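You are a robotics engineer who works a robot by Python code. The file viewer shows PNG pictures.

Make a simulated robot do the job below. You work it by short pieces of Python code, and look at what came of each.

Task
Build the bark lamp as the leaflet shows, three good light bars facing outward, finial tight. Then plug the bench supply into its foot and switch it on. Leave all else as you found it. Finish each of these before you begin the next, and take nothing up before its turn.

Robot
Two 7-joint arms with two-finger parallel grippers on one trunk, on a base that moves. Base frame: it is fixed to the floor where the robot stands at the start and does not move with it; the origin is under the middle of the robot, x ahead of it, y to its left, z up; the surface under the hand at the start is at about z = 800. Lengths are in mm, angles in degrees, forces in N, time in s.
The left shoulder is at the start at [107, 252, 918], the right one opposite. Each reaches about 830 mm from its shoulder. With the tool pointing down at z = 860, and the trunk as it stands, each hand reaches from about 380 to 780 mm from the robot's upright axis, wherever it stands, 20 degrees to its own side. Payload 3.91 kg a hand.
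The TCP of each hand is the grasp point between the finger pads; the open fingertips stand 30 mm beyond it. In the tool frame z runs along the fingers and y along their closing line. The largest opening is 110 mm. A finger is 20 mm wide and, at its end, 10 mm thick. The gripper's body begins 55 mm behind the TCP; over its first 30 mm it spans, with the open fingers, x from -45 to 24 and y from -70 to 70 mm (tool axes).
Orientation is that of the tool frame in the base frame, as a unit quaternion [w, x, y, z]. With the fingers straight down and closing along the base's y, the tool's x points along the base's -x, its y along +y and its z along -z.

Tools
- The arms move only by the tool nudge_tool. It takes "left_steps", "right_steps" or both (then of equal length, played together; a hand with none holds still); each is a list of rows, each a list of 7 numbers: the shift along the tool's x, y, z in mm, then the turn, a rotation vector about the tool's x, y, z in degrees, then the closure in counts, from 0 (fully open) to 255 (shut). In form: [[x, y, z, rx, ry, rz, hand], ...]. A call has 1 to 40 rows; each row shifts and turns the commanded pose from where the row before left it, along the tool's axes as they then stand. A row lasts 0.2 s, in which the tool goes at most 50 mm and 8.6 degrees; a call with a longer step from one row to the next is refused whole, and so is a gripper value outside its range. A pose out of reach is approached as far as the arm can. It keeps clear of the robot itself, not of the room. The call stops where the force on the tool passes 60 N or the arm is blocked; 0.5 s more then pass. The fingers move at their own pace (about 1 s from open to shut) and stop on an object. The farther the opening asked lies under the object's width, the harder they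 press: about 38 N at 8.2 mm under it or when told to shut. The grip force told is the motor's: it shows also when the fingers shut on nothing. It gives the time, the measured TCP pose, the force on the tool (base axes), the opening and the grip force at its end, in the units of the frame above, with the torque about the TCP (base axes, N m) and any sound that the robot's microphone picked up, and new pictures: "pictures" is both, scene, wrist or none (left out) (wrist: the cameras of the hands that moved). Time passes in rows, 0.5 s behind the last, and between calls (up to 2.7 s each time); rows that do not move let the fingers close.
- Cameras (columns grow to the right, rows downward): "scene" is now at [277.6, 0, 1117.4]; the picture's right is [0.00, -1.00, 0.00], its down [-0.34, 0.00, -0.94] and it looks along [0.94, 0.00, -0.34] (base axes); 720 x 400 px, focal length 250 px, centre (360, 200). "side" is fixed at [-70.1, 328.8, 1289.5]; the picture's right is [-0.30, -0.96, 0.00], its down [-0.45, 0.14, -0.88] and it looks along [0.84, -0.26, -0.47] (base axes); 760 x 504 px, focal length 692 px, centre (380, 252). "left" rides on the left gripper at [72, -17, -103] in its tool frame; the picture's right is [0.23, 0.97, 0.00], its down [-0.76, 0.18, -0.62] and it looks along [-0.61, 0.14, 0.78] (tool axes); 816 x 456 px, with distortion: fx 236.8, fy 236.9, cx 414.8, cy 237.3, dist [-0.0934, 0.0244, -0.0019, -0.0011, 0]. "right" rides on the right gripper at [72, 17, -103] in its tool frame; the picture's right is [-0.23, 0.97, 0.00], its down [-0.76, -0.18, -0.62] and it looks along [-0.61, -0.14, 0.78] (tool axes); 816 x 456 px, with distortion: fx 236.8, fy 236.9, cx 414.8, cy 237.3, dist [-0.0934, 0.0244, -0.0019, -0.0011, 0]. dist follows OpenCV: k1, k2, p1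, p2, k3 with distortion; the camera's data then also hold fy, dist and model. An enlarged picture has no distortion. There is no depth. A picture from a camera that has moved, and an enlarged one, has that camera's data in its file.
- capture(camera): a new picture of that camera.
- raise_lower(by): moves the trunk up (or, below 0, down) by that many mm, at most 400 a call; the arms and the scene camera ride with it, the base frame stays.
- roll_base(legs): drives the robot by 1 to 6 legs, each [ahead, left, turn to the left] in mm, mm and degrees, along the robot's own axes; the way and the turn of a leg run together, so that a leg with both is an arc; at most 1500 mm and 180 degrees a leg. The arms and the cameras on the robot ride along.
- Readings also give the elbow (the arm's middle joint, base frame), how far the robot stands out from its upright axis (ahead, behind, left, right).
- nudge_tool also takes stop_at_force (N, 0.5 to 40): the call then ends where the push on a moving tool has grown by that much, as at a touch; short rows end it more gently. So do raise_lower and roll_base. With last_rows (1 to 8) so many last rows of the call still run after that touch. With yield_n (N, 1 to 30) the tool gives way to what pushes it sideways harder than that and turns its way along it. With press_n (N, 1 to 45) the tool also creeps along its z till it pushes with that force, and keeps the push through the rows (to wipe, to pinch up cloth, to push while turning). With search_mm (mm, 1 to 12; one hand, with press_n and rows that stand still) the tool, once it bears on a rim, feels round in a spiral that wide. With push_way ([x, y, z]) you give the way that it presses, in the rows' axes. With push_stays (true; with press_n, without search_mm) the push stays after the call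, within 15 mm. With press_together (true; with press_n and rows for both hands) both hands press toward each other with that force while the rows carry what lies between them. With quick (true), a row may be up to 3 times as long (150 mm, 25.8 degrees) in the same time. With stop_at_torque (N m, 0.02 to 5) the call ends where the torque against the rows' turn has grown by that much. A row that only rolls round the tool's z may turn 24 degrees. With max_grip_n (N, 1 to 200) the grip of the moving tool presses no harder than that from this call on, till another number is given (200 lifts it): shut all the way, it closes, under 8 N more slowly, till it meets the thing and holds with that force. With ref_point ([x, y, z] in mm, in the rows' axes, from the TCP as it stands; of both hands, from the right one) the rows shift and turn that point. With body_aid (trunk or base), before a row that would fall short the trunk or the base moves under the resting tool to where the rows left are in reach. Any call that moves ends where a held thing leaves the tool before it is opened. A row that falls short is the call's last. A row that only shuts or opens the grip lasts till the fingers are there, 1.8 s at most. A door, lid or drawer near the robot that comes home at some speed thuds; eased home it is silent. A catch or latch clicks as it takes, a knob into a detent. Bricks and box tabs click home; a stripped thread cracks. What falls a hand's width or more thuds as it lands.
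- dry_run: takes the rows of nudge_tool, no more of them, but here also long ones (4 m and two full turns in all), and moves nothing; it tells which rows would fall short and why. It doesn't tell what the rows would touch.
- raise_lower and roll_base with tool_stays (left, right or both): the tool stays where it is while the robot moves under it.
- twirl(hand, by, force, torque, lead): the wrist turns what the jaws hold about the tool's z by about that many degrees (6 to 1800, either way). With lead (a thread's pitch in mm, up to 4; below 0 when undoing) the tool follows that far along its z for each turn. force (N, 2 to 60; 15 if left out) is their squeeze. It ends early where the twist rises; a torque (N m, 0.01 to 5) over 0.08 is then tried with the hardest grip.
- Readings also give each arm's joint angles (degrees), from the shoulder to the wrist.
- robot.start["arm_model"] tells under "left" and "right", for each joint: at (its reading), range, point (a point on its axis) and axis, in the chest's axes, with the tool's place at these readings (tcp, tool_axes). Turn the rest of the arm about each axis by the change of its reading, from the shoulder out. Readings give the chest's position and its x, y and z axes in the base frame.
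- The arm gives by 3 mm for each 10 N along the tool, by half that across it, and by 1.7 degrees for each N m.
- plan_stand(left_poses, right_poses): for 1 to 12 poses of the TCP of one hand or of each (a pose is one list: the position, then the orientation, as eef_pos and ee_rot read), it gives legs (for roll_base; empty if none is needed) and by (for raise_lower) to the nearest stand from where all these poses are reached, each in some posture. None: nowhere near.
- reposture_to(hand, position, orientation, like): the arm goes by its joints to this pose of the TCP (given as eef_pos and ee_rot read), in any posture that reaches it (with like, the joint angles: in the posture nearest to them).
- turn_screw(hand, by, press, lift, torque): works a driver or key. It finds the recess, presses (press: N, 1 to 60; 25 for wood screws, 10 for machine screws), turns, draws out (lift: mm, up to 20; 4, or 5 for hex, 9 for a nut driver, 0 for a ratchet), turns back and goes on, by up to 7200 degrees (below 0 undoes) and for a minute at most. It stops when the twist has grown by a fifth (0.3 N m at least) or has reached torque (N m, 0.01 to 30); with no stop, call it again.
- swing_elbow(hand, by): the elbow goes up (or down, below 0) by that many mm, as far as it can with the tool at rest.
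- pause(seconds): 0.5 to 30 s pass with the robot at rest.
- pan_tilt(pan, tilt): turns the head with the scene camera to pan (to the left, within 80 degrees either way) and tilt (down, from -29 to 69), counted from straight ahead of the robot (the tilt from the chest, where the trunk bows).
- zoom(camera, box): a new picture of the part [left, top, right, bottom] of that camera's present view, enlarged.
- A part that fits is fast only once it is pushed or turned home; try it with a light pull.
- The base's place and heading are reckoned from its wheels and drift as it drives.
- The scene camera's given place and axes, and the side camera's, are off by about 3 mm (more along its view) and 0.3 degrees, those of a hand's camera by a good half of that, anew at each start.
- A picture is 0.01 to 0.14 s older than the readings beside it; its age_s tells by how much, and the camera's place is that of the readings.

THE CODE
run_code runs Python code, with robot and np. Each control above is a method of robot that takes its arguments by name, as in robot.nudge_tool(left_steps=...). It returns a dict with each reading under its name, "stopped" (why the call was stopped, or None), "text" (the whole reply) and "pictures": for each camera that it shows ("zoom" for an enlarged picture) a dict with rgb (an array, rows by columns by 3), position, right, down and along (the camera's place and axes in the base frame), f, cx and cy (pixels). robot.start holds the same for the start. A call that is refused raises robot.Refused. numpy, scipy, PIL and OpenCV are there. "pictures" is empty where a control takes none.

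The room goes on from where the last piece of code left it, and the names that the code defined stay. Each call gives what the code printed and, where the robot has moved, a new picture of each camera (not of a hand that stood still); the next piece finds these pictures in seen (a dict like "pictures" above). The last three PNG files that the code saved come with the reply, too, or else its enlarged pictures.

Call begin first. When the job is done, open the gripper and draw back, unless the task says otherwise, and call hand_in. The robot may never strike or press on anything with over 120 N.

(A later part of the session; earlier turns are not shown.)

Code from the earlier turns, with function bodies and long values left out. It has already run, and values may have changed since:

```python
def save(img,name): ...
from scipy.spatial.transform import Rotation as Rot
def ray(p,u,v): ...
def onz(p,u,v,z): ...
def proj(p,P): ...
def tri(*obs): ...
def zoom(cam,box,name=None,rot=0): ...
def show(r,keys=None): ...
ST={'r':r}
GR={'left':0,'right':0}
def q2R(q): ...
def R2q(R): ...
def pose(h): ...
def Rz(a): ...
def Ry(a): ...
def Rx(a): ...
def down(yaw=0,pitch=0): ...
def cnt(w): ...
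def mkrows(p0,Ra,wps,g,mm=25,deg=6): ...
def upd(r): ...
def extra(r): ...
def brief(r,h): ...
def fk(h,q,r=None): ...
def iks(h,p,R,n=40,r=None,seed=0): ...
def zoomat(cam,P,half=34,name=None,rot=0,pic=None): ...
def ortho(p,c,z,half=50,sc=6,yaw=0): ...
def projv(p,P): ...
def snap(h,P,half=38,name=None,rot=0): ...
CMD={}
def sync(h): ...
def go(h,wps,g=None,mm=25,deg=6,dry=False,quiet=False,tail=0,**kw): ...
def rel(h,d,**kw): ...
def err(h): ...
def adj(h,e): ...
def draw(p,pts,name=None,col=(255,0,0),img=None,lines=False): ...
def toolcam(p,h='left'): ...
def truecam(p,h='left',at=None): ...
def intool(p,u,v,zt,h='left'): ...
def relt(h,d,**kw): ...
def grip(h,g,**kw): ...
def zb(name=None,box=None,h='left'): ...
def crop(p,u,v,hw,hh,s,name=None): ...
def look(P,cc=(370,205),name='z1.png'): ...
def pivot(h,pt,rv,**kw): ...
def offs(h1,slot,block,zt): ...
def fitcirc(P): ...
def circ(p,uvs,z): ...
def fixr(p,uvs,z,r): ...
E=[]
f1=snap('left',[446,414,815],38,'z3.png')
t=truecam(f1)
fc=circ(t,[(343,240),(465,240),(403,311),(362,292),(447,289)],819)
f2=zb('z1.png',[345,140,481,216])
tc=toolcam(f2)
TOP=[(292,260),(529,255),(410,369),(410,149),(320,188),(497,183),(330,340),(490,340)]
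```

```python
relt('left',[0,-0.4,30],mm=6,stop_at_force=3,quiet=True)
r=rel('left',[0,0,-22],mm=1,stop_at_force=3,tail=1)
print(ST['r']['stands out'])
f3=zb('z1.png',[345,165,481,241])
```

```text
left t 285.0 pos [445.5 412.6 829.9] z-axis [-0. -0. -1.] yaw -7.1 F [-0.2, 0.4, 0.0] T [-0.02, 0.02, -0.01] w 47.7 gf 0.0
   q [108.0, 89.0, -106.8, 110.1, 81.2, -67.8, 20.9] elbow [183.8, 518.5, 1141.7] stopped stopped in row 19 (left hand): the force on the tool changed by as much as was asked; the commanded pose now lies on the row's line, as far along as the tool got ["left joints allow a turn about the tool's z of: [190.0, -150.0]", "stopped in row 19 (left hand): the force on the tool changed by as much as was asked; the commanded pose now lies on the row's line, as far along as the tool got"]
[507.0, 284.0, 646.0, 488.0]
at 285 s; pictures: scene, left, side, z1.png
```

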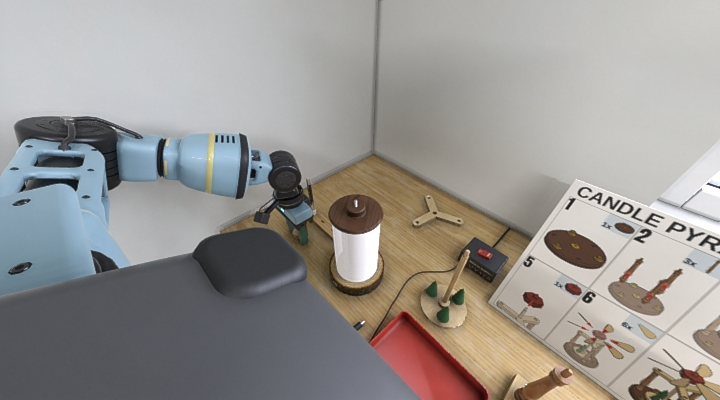

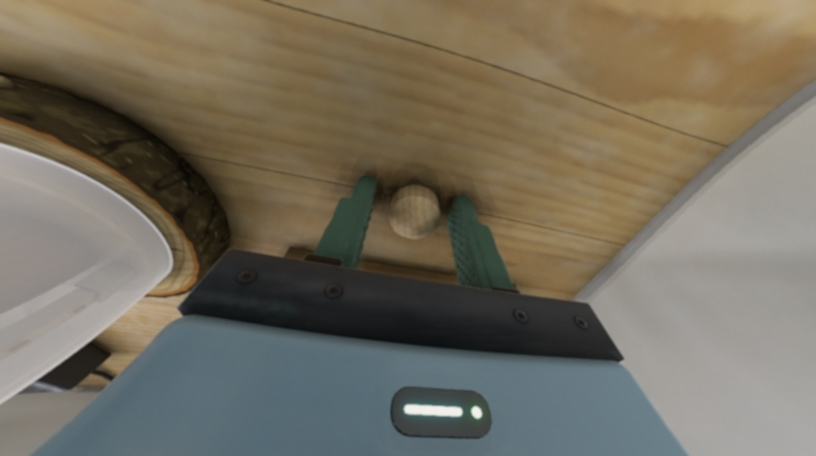

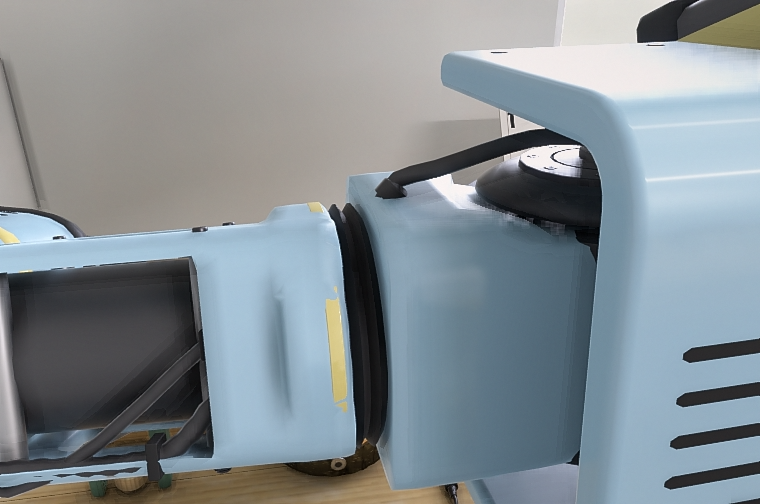

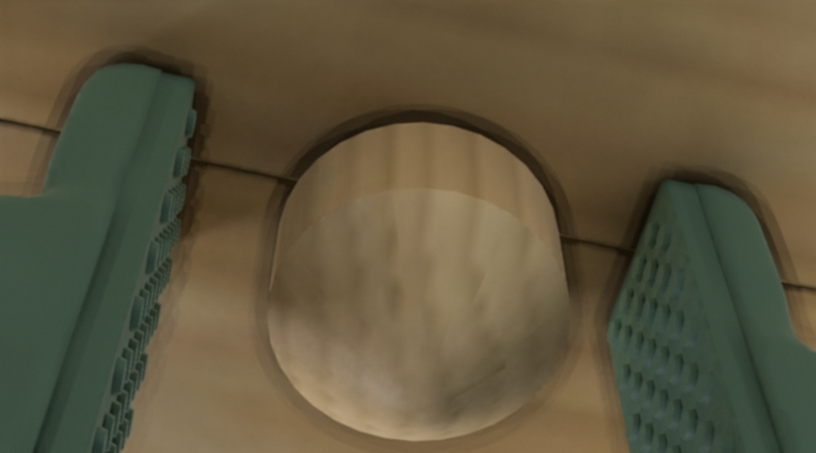

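```python
tc=toolcam(f3); TOP3=[(268,310),(571,310),(420,441),(420,188),(315,222),(530,228),(310,400),(530,400)]
for zt in (6,8,10,12): print(zt,circ(tc,TOP3,zt))
for zt in (18,20,22,24): print(zt,circ(tc,[(420,122),(330,148),(510,152),(290,195),(550,200)],zt))
for zt in (28,30): print('pad corners',[onz(tc,*uv,zt) for uv in [(667,181),(608,332),(194,80)]])
# table joint line in three views
for p,at,uv in [(f1,f1['cmd'],[(0,113),(345,207),(467,240),(815,333)]),(f2,f2['cmd'],[(0,97),(310,167),(525,216),(815,281)]),(f3,(f3['tp'],f3['tR']),[(0,121),(292,180),(565,238),(815,289)])]:
    P=np.array([onz(truecam(p,at=at),*q,800) for q in uv]); k=np.polyfit(P[:,1]-413,P[:,0],1); print(k)
```

```text
6 (array([1.64, 0.72]), np.float64(14.27), array([ 0.  , -0.  ,  0.11, -0.01,  0.05, -0.02, -0.1 , -0.03]))
8 (array([0.32, 1.03]), np.float64(14.54), array([ 0.  , -0.  ,  0.11, -0.01,  0.05, -0.02, -0.11, -0.03]))
10 (array([-1.01,  1.34]), np.float64(14.8), array([ 0.  , -0.  ,  0.11, -0.01,  0.05, -0.02, -0.11, -0.04]))
12 (array([-2.33,  1.65]), np.float64(15.06), array([ 0.  , -0.  ,  0.11, -0.01,  0.06, -0.02, -0.11, -0.04]))
18 (array([2.18, 0.47]), np.float64(14.14), array([-0.01,  0.07, -0.05, -0.05,  0.04]))
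20 (array([1.  , 0.75]), np.float64(14.37), array([-0.01,  0.07, -0.06, -0.05,  0.04]))
22 (array([-0.18,  1.02]), np.float64(14.6), array([-0.01,  0.07, -0.06, -0.05,  0.04]))
24 (array([-1.36,  1.3 ]), np.float64(14.84), array([-0.01,  0.08, -0.06, -0.05,  0.04]))
pad corners [array([10.56, 25.41, 28.  ]), array([-9.24, 25.34, 28.  ]), array([ 10.49, -24.59,  28.  ])]
pad corners [array([ 9.6 , 26.04, 30.  ]), array([-10.51,  25.97,  30.  ]), array([  9.53, -24.72,  30.  ])]
[  0.13 444.45]
[  0.12 444.97]
[  0.12 444.92]
at 285 s; pictures: none, as the robot has not moved
```

```python
relt('left',[0,0,-6.5],mm=3,quiet=True)
relt('left',[0.4,0.5,0],quiet=True)
f3=zb('z2.png',[345,165,481,241])
grip('left',255,max_grip_n=25)
zg=ST['r']['left_eef_pos'][2]
rel('left',[0,0,30],mm=5,tail=2)
f4=zb('z1.png',[345,165,481,241])
```

```text
left t 288.0 pos [445.5 414.  837.5] z-axis [-0.  0. -1.] yaw -7.1 F [-0.2, 0.2, 0.1] T [-0.01, -0.01, 0.03] w 28.3 gf 22.5
   q [108.4, 89.6, -106.0, 110.6, 81.5, -68.9, 20.7] elbow [178.8, 518.3, 1143.3] stopped None ["left joints allow a turn about the tool's z of: [190.0, -150.0]"]
left t 289.7 pos [444.4 413.9 866.1] z-axis [-0.  0. -1.] yaw -7.1 F [0.1, 0.3, 0.4] T [-0.02, -0.05, 0.02] w 28.3 gf 22.6
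   q [110.3, 91.4, -102.6, 112.4, 83.2, -73.9, 20.0] elbow [172.1, 520.4, 1142.7] stopped None ["left joints allow a turn about the tool's z of: [190.0, -150.0]"]
at 290 s; pictures: scene, left, side, z2.png, z1.png
```

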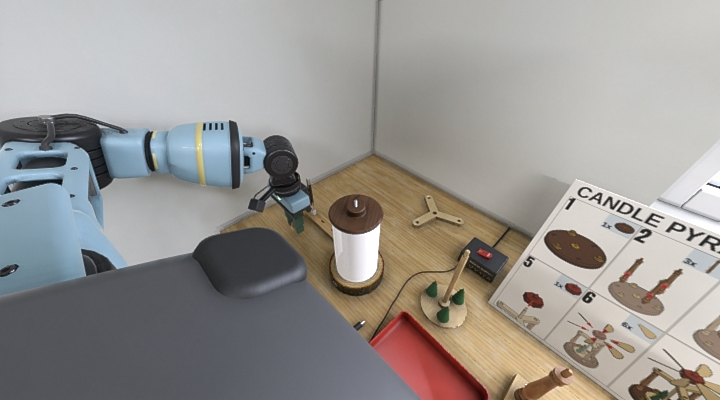

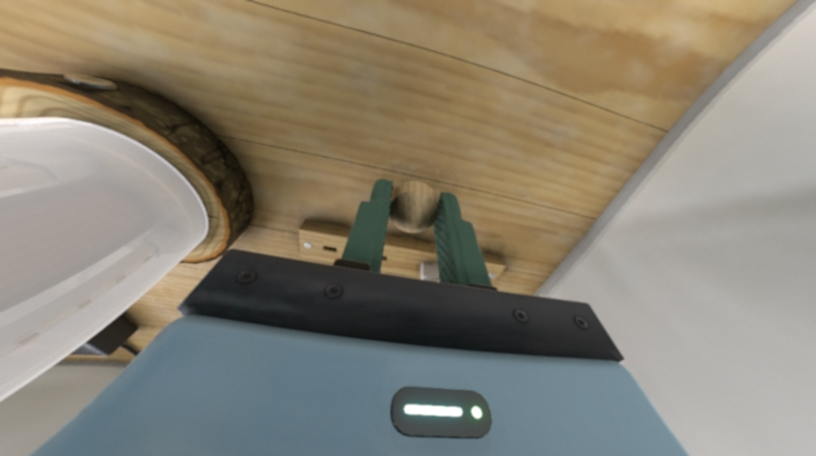

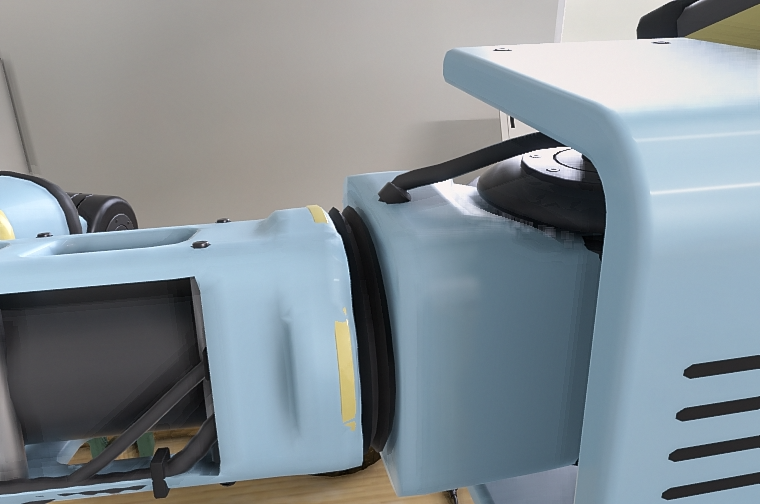

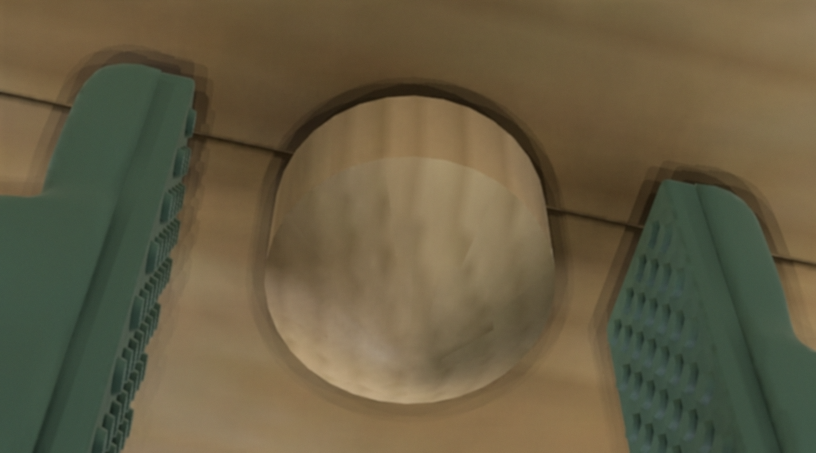

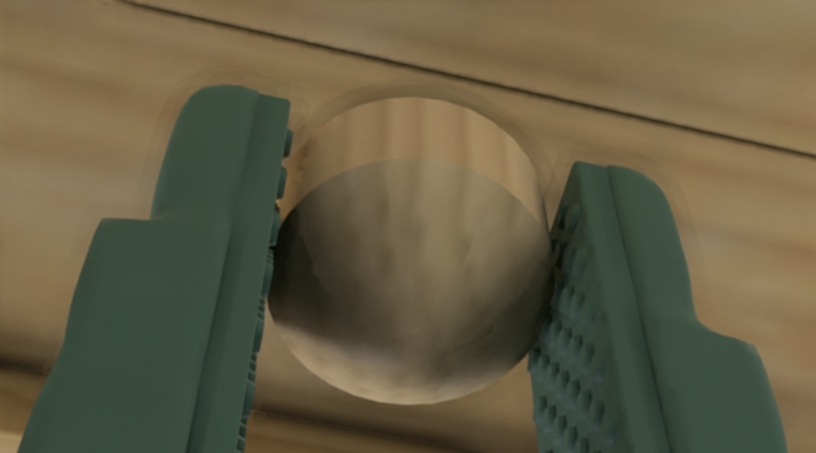

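```python
tc=toolcam(f4)
fin=circ(tc,[(410,405),(412,158),(315,190),(515,192),(300,358),(515,365),(267,285),(553,280)],14.5); print(fin)
print(circ(tc,[(412,97),(330,122),(500,126),(540,180)],28))
E=[]
p=CMD['left'][0]
go('left',[([p[0],p[1],1000],None),([460,380,1082],down(-7))],mm=15,quiet=True); E.append(err('left'))
go('left',[([520,280,1082],None)],mm=15,quiet=True); E.append(err('left'))
go('left',[([535,213,1082],None)],mm=10,tail=2); E.append(err('left'))
print(np.array(E))
f5=snap('left',[464.5,218.7,1025],38,'z1.png'); f5['cmd']=CMD['left']
go('left',[([492,216,1075],None)],mm=8,tail=2); E.append(err('left'))
f6=zb('z2.png',[345,125,481,235])
```

```text
(array([-0.18,  0.29]), np.float64(14.42), array([ 0.25,  0.02, -0.09,  0.29, -0.06, -0.11, -0.04, -0.27]))
(array([-0.23,  0.39]), np.float64(14.3), array([ 0., -0., -0.,  0.]))
left t 297.3 pos [ 533.6  212.2 1080.8] z-axis [ 0.    0.01 -1.  ] yaw -7.0 F [-0.7, -0.3, 0.6] T [0.02, 0.02, 0.02] w 28.3 gf 22.1
   q [123.5, 58.1, -81.7, 106.9, 98.8, -103.8, 48.3] elbow [339.3, 440.5, 1192.8] stopped None ["left joints allow a turn about the tool's z of: [220.0, -120.0]"]
[[-0.4  -1.7   0.    0.44 -0.26 -0.22]
 [-1.5  -1.6  -0.3   0.33 -0.25  0.  ]
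 [-1.4  -0.8  -1.2   0.33 -0.25  0.  ]]
left t 299.0 pos [ 490.9  215.3 1074.1] z-axis [ 0.    0.01 -1.  ] yaw -7.0 F [0.0, -0.1, -0.2] T [-0.02, 0.04, 0.0] w 28.3 gf 21.9
   q [122.3, 63.4, -81.2, 116.9, 100.2, -102.7, 52.9] elbow [314.4, 457.3, 1193.6] stopped None ["left joints allow a turn about the tool's z of: [220.0, -120.0]"]
at 299 s; pictures: scene, left, side, z1.png, z2.png
```

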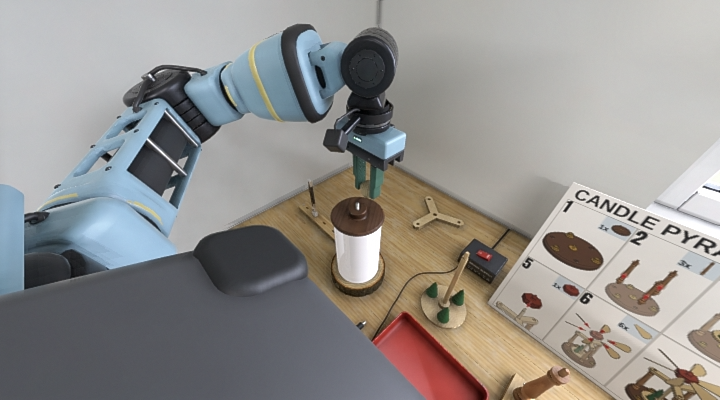

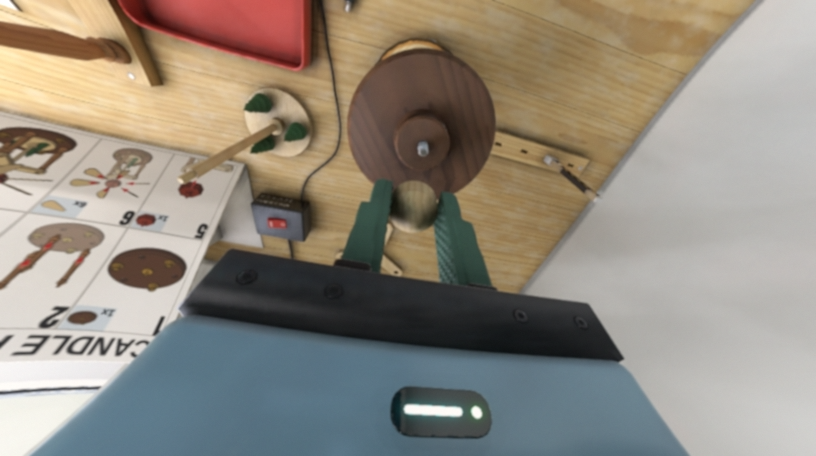

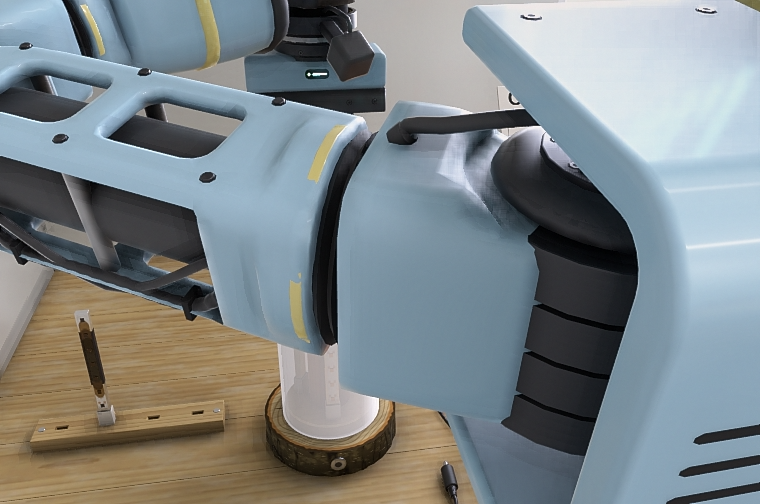

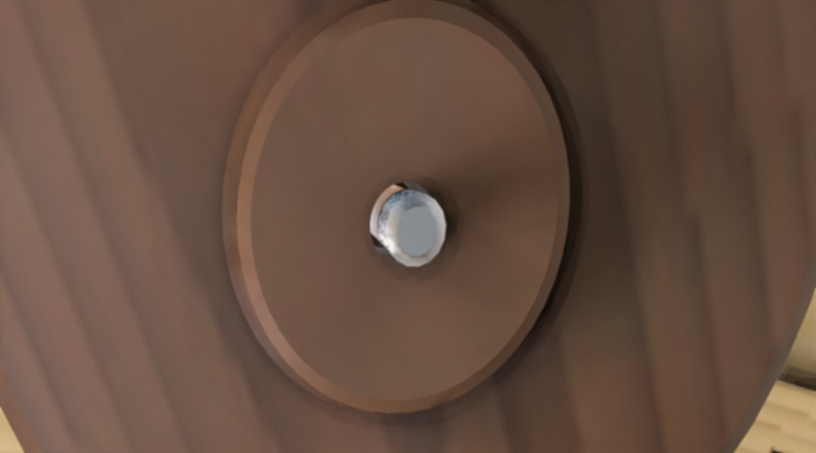

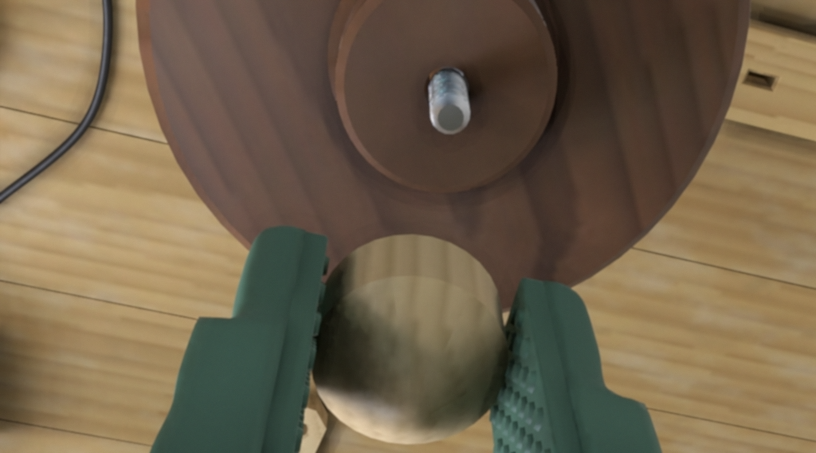

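```python
e=np.mean(E[1:],0); print(e)
def fixat(c,e): return (c[0]+e[:3],Rot.from_rotvec(e[3:],degrees=True).as_matrix()@c[1])
ta=truecam(f5,at=fixat(f5['cmd'],e)); tb=truecam(f6,at=fixat(f6['cmd'],e))
ROD,res=tri((ta,417,231),(tb,451.5,118.5)); print(ROD,res, onz(tb,451.5,118.5,1029.5),onz(ta,417,231,1029.5))
adj('left',e)
rodxy=onz(tb,451.5,118.5,ROD[2])
Rt=down(-7); tg=rodxy-Rt@np.array([-0.2,0.3,0])
go('left',[([tg[0],tg[1],1076],Rt)],mm=6,quiet=True)
go('left',[([tg[0],tg[1],1071],Rt)],mm=2,stop_at_force=3,tail=2); print(err('left'))
f7=zb('z1.png',[345,140,481,235]); zc=zoomat('scene',[465,219,1030],34,'z2.png')
```

```text
[-1.33 -1.03 -0.8   0.33 -0.25  0.  ]
[ 463.79  218.91 1032.93] [0.15, 0.15] [ 464.94  219.03 1029.5 ] [ 463.93  219.4  1029.5 ]
left t 301.6 pos [ 462.3  219.1 1070. ] z-axis [ 0.  0. -1.] yaw -7.1 F [0.5, 0.3, -0.3] T [0.01, 0.02, -0.02] w 28.3 gf 22.0
   q [123.6, 66.6, -79.4, 122.5, 102.8, -103.5, 55.7] elbow [299.7, 467.1, 1182.4] stopped None ["left joints allow a turn about the tool's z of: [230.0, -110.0]"]
[-1.24  0.62 -1.    0.11 -0.12 -0.11]
at 302 s; pictures: scene, left, side, z1.png, z2.png
```

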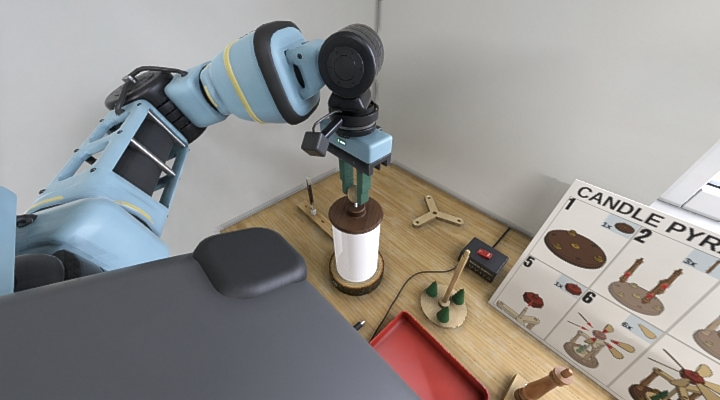

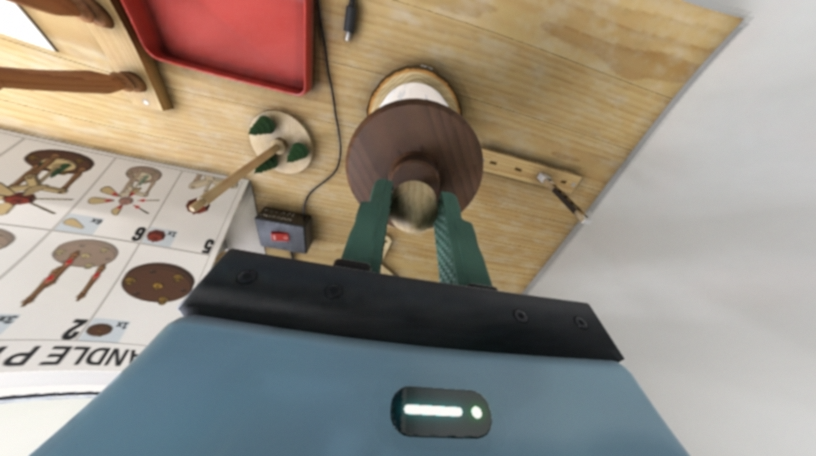

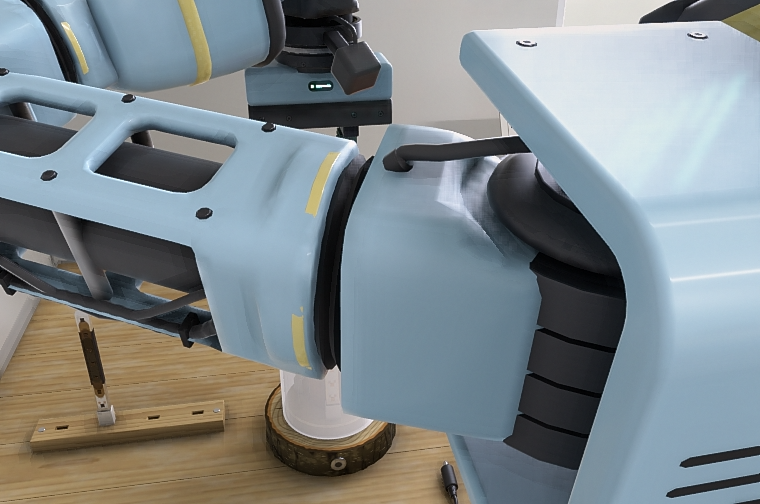

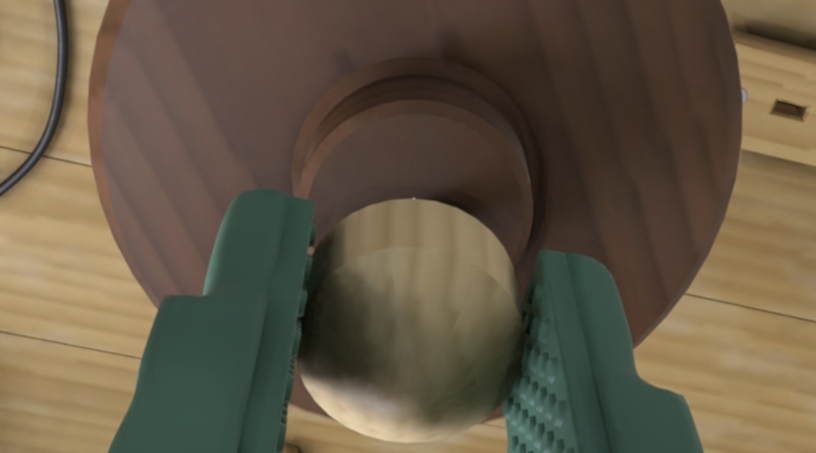

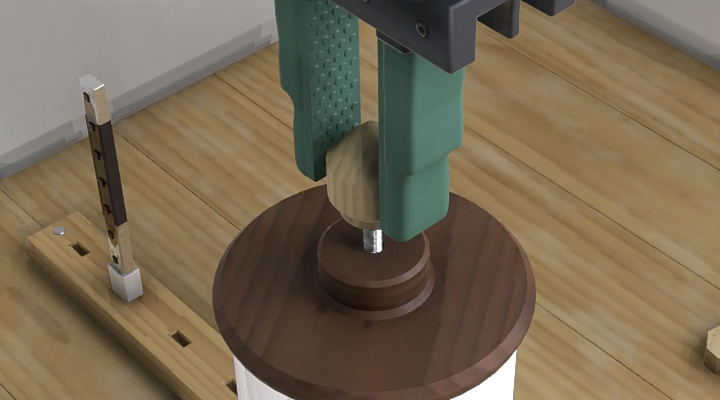

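```python
tc=toolcam(f7)
for zt in (66,68,70):
    print(zt,'disc',circ(tc,[(88,110),(743,100),(160,305),(660,325),(100,0),(723,0),(305,412)],zt+1.7)[:2],'fillet',circ(tc,[(292,175),(540,180),(415,56),(330,90),(500,88)],zt)[:2],'boss',circ(tc,[(300,185),(533,195),(415,99),(340,125),(490,122)],zt-14)[:2])
tb6=toolcam(f6); print('rod vs boss in f6',onz(tb6,451.5,118.5,1074.2-1031),circ(tb6,[(335,75),(557,70),(445,192),(370,163),(525,158)],1074.2-1017))
```

```text
66 disc (array([0.82, 0.53]), np.float64(52.78)) fillet (array([-0.64,  1.03]), np.float64(20.11)) boss (array([0.22, 0.83]), np.float64(17.95))
68 disc (array([-0.04,  0.72]), np.float64(53.4)) fillet (array([-1.52,  1.24]), np.float64(20.35)) boss (array([-0.73,  1.05]), np.float64(18.19))
70 disc (array([-0.89,  0.92]), np.float64(54.02)) fillet (array([-2.39,  1.44]), np.float64(20.59)) boss (array([-1.68,  1.27]), np.float64(18.42))
rod vs boss in f6 [26.65  0.46 43.2 ] (array([27.05, -0.14]), np.float64(18.19), array([ 0.02, -0.05, -0.09,  0.01,  0.11]))
at 302 s; pictures: none, as the robot has not moved
```

```python
relt('left',[-0.2,0.9,0],quiet=True)
rel('left',[0,0,-14],mm=0.6,stop_at_force=3,tail=1)
f7=zb('z1.png',[345,140,481,235]); zc=zoomat('scene',[465,219,1030],34,'z2.png')
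```

```text
left t 307.3 pos [ 463.6  219.8 1058.1] z-axis [ 0.  0. -1.] yaw -7.1 F [0.8, 0.0, 0.4] T [0.04, 0.03, 0.0] w 28.3 gf 21.8
   q [122.0, 67.2, -80.0, 123.2, 101.3, -102.1, 55.5] elbow [299.6, 471.7, 1178.3] stopped stopped in row 23 (left hand): the force on the tool changed by as much as was asked; the commanded pose now lies on the row's line, as far along as the tool got ["left joints allow a turn about the tool's z of: [220.0, -110.0]", "stopped in row 23 (left hand): the force on the tool changed by as much as was asked; the commanded pose now lies on the row's line, as far along as the tool got"]
at 307 s; pictures: scene, left, side, z1.png, z2.png
```

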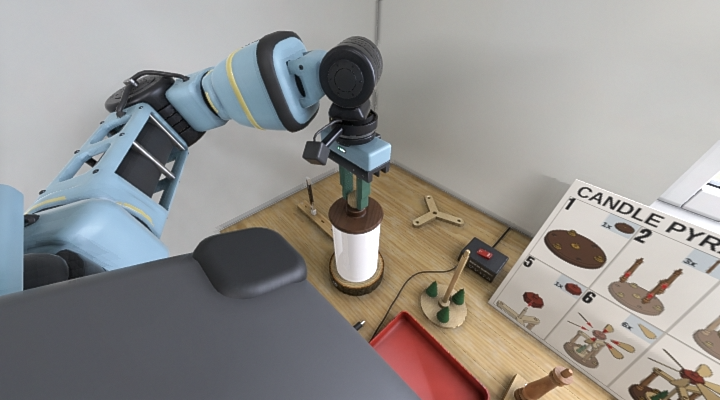

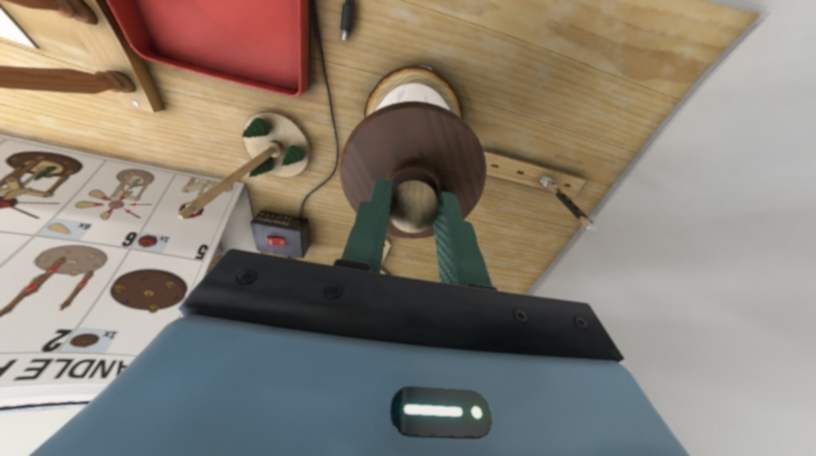

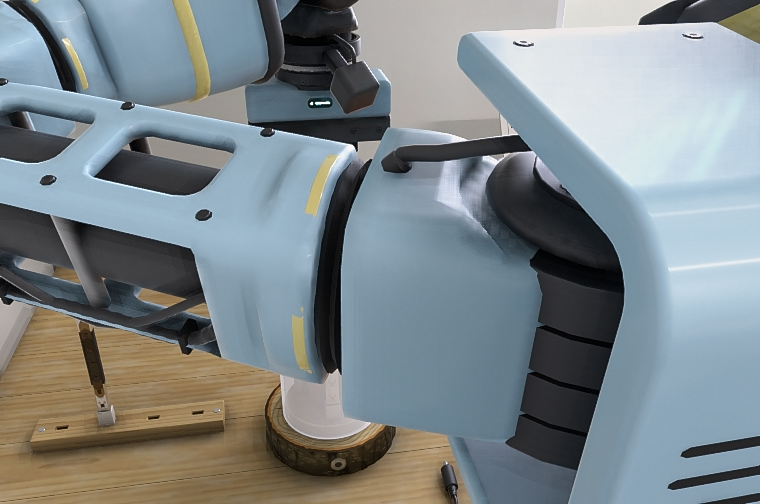

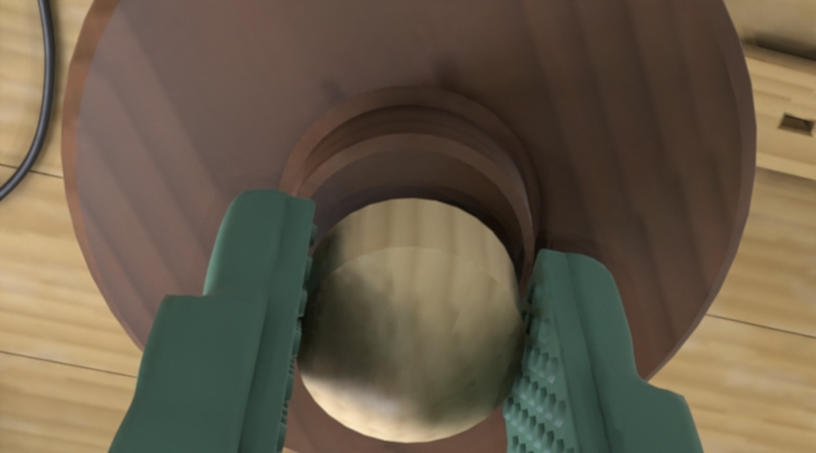

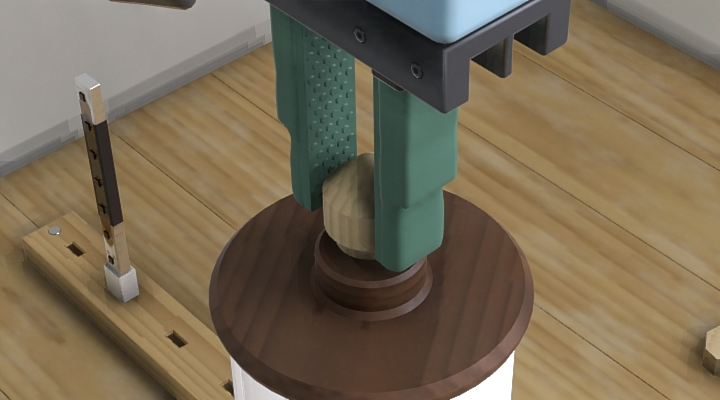

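```python
def roll(h,deg,step=12,**kw):
    n=int(np.ceil(abs(deg)/step)); rows=[[0,0,0,0,0,deg/n,GR[h]]]*n
    r=upd(robot.nudge_tool(**{h+'_steps':rows},**kw)); sync(h); brief(r,h); return r
LAMP0=zoom('side',[255,380,405,480])
roll('left',-90,10,press_n=3)
roll('left',150,10,press_n=4,stop_at_torque=0.12)
if not ST['r']['stopped']: roll('left',150,10,press_n=4,stop_at_torque=0.12)
zs=zoom('side',[255,380,405,480],'z1.png'); zc=zoomat('scene',[465,219,1030],34,'z2.png')
```

```text
left t 309.5 pos [ 463.3  219.4 1055.4] z-axis [ 0.01 -0.   -1.  ] yaw 82.9 F [1.6, -1.1, 1.9] T [0.0, -0.02, -0.09] w 27.9 gf 21.9
   q [121.0, 67.4, -79.2, 123.5, 100.7, -101.9, 145.3] elbow [298.2, 472.9, 1175.0] stopped None ["left joints allow a turn about the tool's z of: [320.0, -20.0]"]
left t 312.9 pos [ 464.4  220.6 1055.7] z-axis [ 0.  0. -1.] yaw -66.6 F [0.8, 2.5, 4.2] T [0.05, -0.1, 0.02] w 27.8 gf 20.2
   q [111.3, 66.1, -67.6, 123.3, 99.2, -106.8, -3.2] elbow [307.3, 469.7, 1151.6] stopped None ["left joints allow a turn about the tool's z of: [170.0, -170.0]"]
left t 316.4 pos [ 462.7  218.8 1056.1] z-axis [-0.   -0.01 -1.  ] yaw 143.0 F [1.6, -2.0, 3.0] T [0.0, 0.0, 0.03] w 27.7 gf 20.2
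   q [102.5, 64.3, -57.1, 123.3, 97.6, -110.6, -153.0] elbow [311.2, 462.7, 1132.5] stopped None ["left joints allow a turn about the tool's z of: [20.0, -320.0]"]
at 316 s; pictures: scene, left, side, z1.png, z2.png
```

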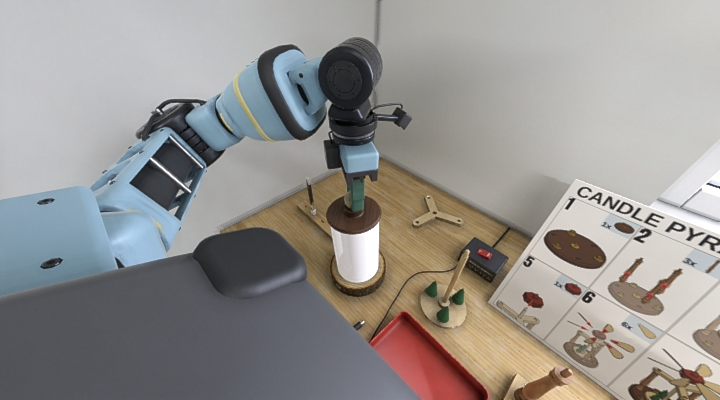

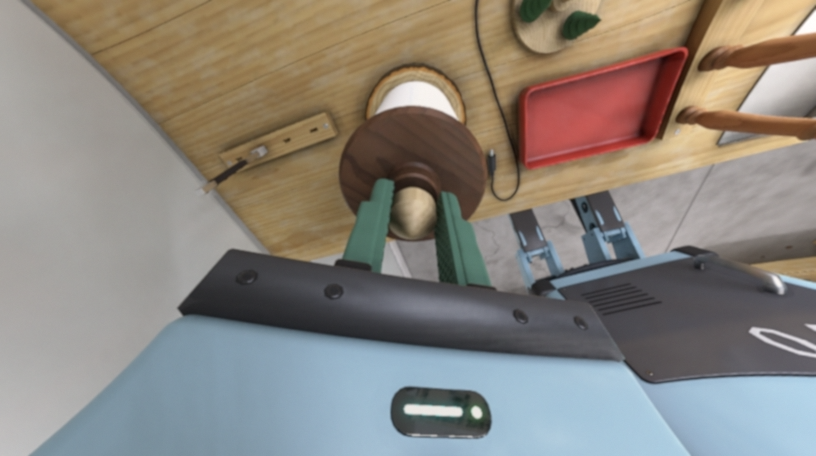

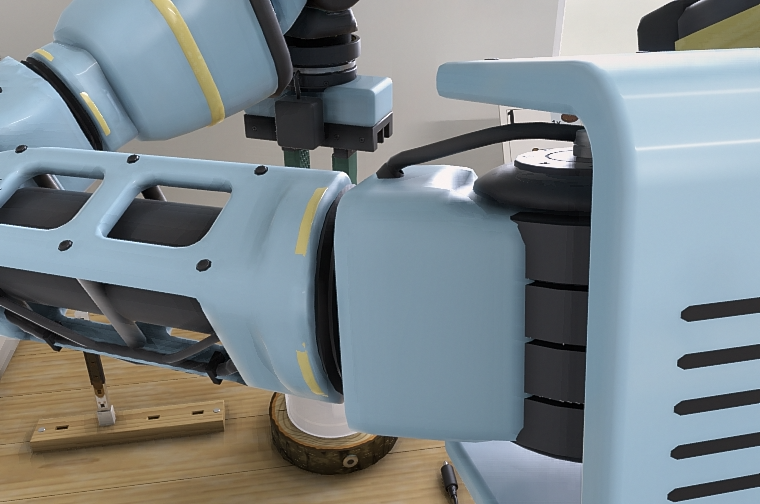

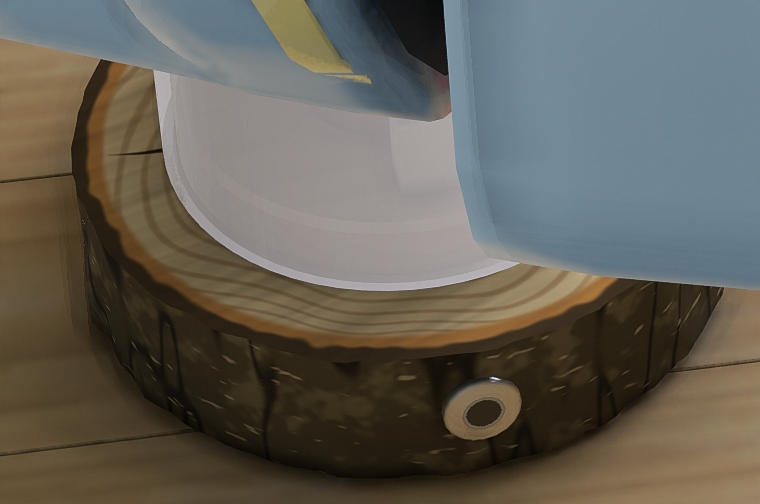

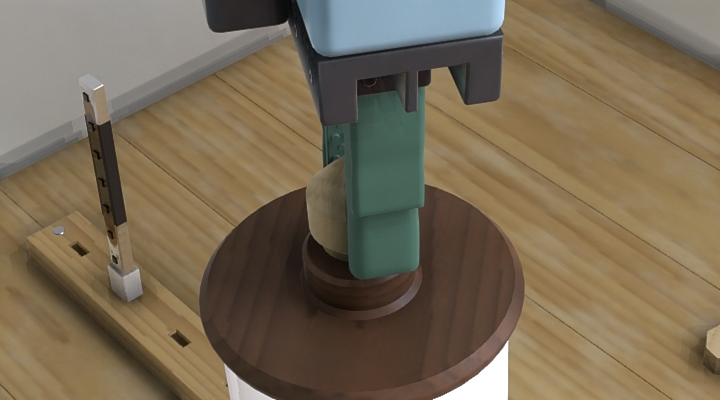

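```python
f8=zb('z1.png',[345,140,481,250])
f9=zb('z2.png',[325,55,505,255])
zc=zoomat('scene',[465,219,900],55,'z3.png')
r=upd(robot.pause(seconds=1)); print(r['left_wrist_force'],r['left_torque'],r['left_eef_pos'])
```

```text
[2.0, -1.3, 3.3] [0.07, 0.0, 0.01] [462.7, 218.9, 1056.1]
at 317 s; pictures: scene, side, z1.png, z2.png, z3.png
```

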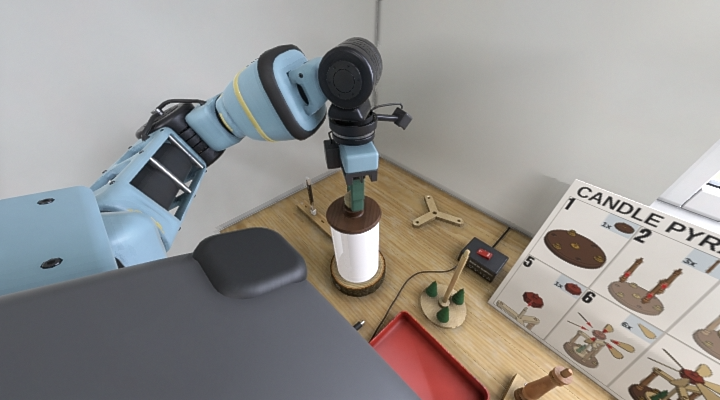

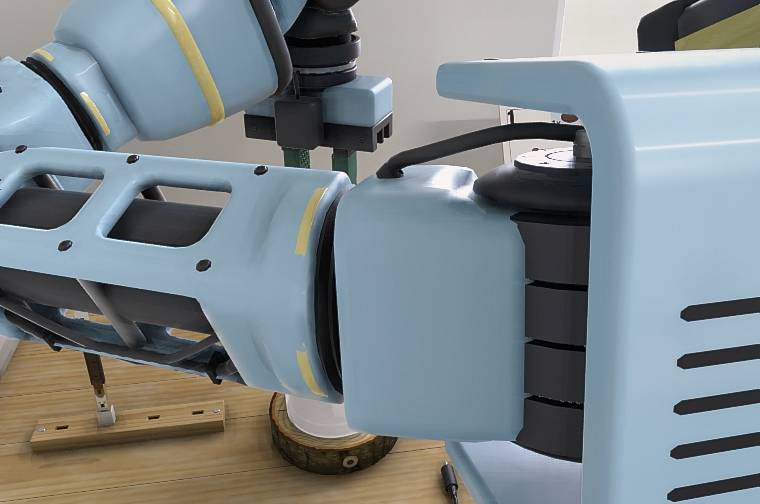

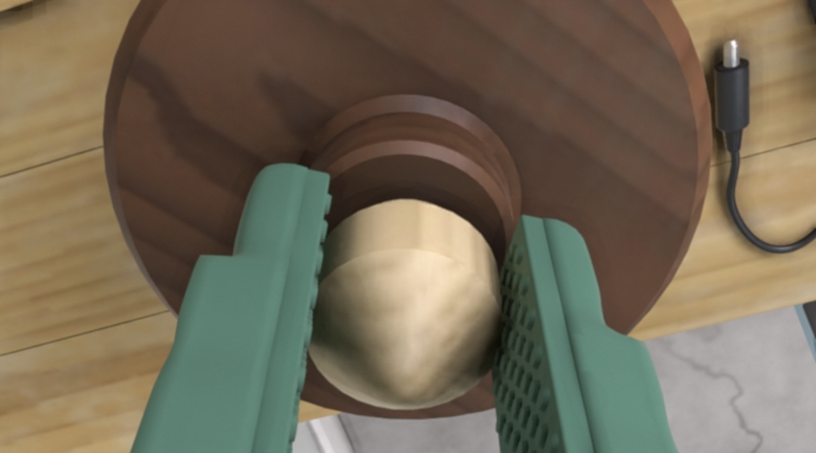

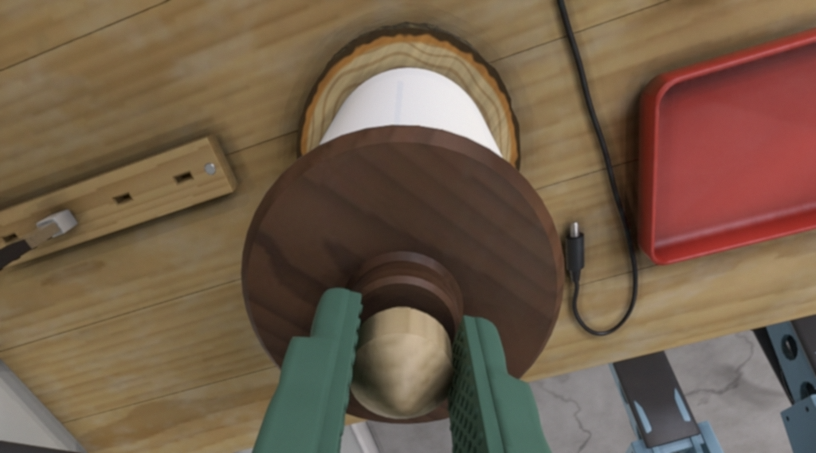

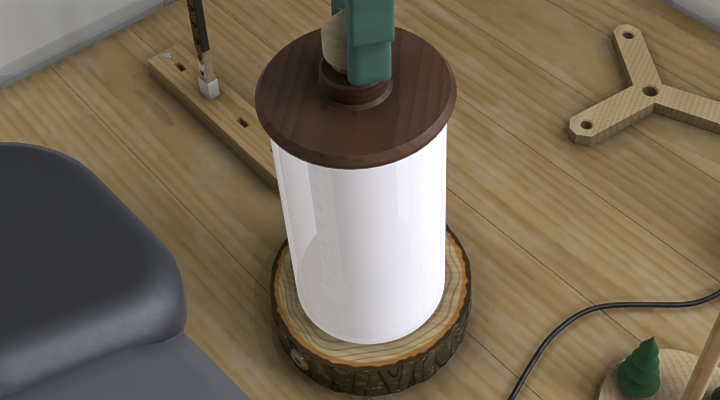

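```python
tc=toolcam(f8)
for zt in (12,14,16): print('finial',zt,circ(tc,[(405,410),(405,248),(308,335),(502,330),(335,270),(478,272),(335,385),(470,388)],zt)[:2])
for zt in (52,54,56): print('disc',zt,circ(tc,[(103,150),(712,140),(170,320),(635,335),(138,0),(672,0),(400,419)],zt+1.7)[:2],'fillet',circ(tc,[(410,94),(340,118),(480,118),(521,195)],zt)[:2])
at=pose('left'); tw=truecam(f9,at=at)
print('cap world',circ(tw,[(241,275),(565,275),(405,125),(400,422),(280,175),(520,170)],1000.5)[:2])
print('shade bottom world',fixr(tw,[(408,68),(360,84),(455,84)],829.5,48))
print('foot',circ(tw,[(297,150),(521,160),(410,33),(330,70),(490,70)],829.5)[:2])
print('side foot now',circ(zs,[(72,160),(130,280),(250,340),(400,358),(560,330),(640,290)],829)[:2])
save(LAMP0['rgb'],'z1.png')
```

```text
finial 12 (array([-3.83,  0.32]), np.float64(14.26))
finial 14 (array([-5.17,  0.61]), np.float64(14.51))
finial 16 (array([-6.52,  0.89]), np.float64(14.75))
disc 52 (array([-2.22,  0.06]), np.float64(53.56)) fillet (array([-3.06,  0.8 ]), np.float64(19.58))
disc 54 (array([-3.19,  0.26]), np.float64(54.24)) fillet (array([-4.05,  1.02]), np.float64(19.83))
disc 56 (array([-4.15,  0.47]), np.float64(54.93)) fillet (array([-5.04,  1.24]), np.float64(20.09))
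cap world (array([460.72, 219.65]), np.float64(53.43))
shade bottom world (array([464.69, 214.92]), array([-0.23,  0.14,  0.14]))
foot (array([460.52, 215.56]), np.float64(66.83))
side foot now (array([464.18, 210.17]), np.float64(66.88))
at 317 s; pictures: z1.png
```

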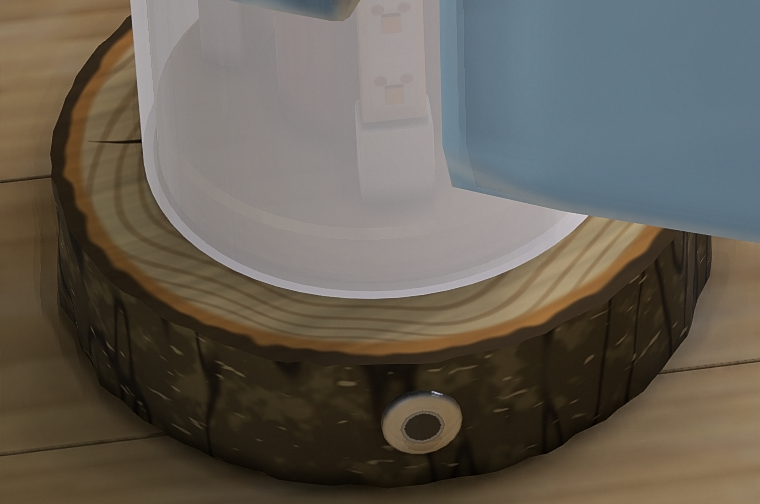

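```python
for i in range(3):
    rel('left',[1.3,-1.3,0],mm=0.6,press_n=3,tail=3)
zs=zoom('side',[255,380,405,480],'z1.png'); f8=zb('z2.png',[345,140,481,250])
```

```text
left t 319.0 pos [ 465.3  218.6 1056.7] z-axis [-0.   -0.01 -1.  ] yaw 142.9 F [1.2, -1.8, 3.3] T [-0.01, 0.06, 0.05] w 27.7 gf 20.4
   q [102.5, 63.9, -57.2, 123.0, 97.5, -110.6, -153.0] elbow [313.4, 462.7, 1130.7] stopped None ["left joints allow a turn about the tool's z of: [20.0, -320.0]"]
left t 320.6 pos [ 465.1  215.2 1055.9] z-axis [-0. -0. -1.] yaw 142.8 F [1.2, -2.9, 2.4] T [-0.03, 0.07, 0.04] w 27.7 gf 19.9
   q [102.5, 63.5, -57.3, 122.8, 97.3, -110.7, -152.9] elbow [318.5, 461.2, 1133.5] stopped None ["left joints allow a turn about the tool's z of: [20.0, -320.0]"]
left t 322.2 pos [ 466.3  214.9 1054.7] z-axis [-0.   -0.01 -1.  ] yaw 142.8 F [1.0, -3.4, 2.2] T [-0.08, 0.09, 0.08] w 27.7 gf 19.6
   q [102.4, 63.2, -57.3, 122.5, 97.2, -110.6, -153.0] elbow [316.6, 460.1, 1130.3] stopped None ["left joints allow a turn about the tool's z of: [20.0, -320.0]"]
at 322 s; pictures: scene, left, side, z1.png, z2.png
```

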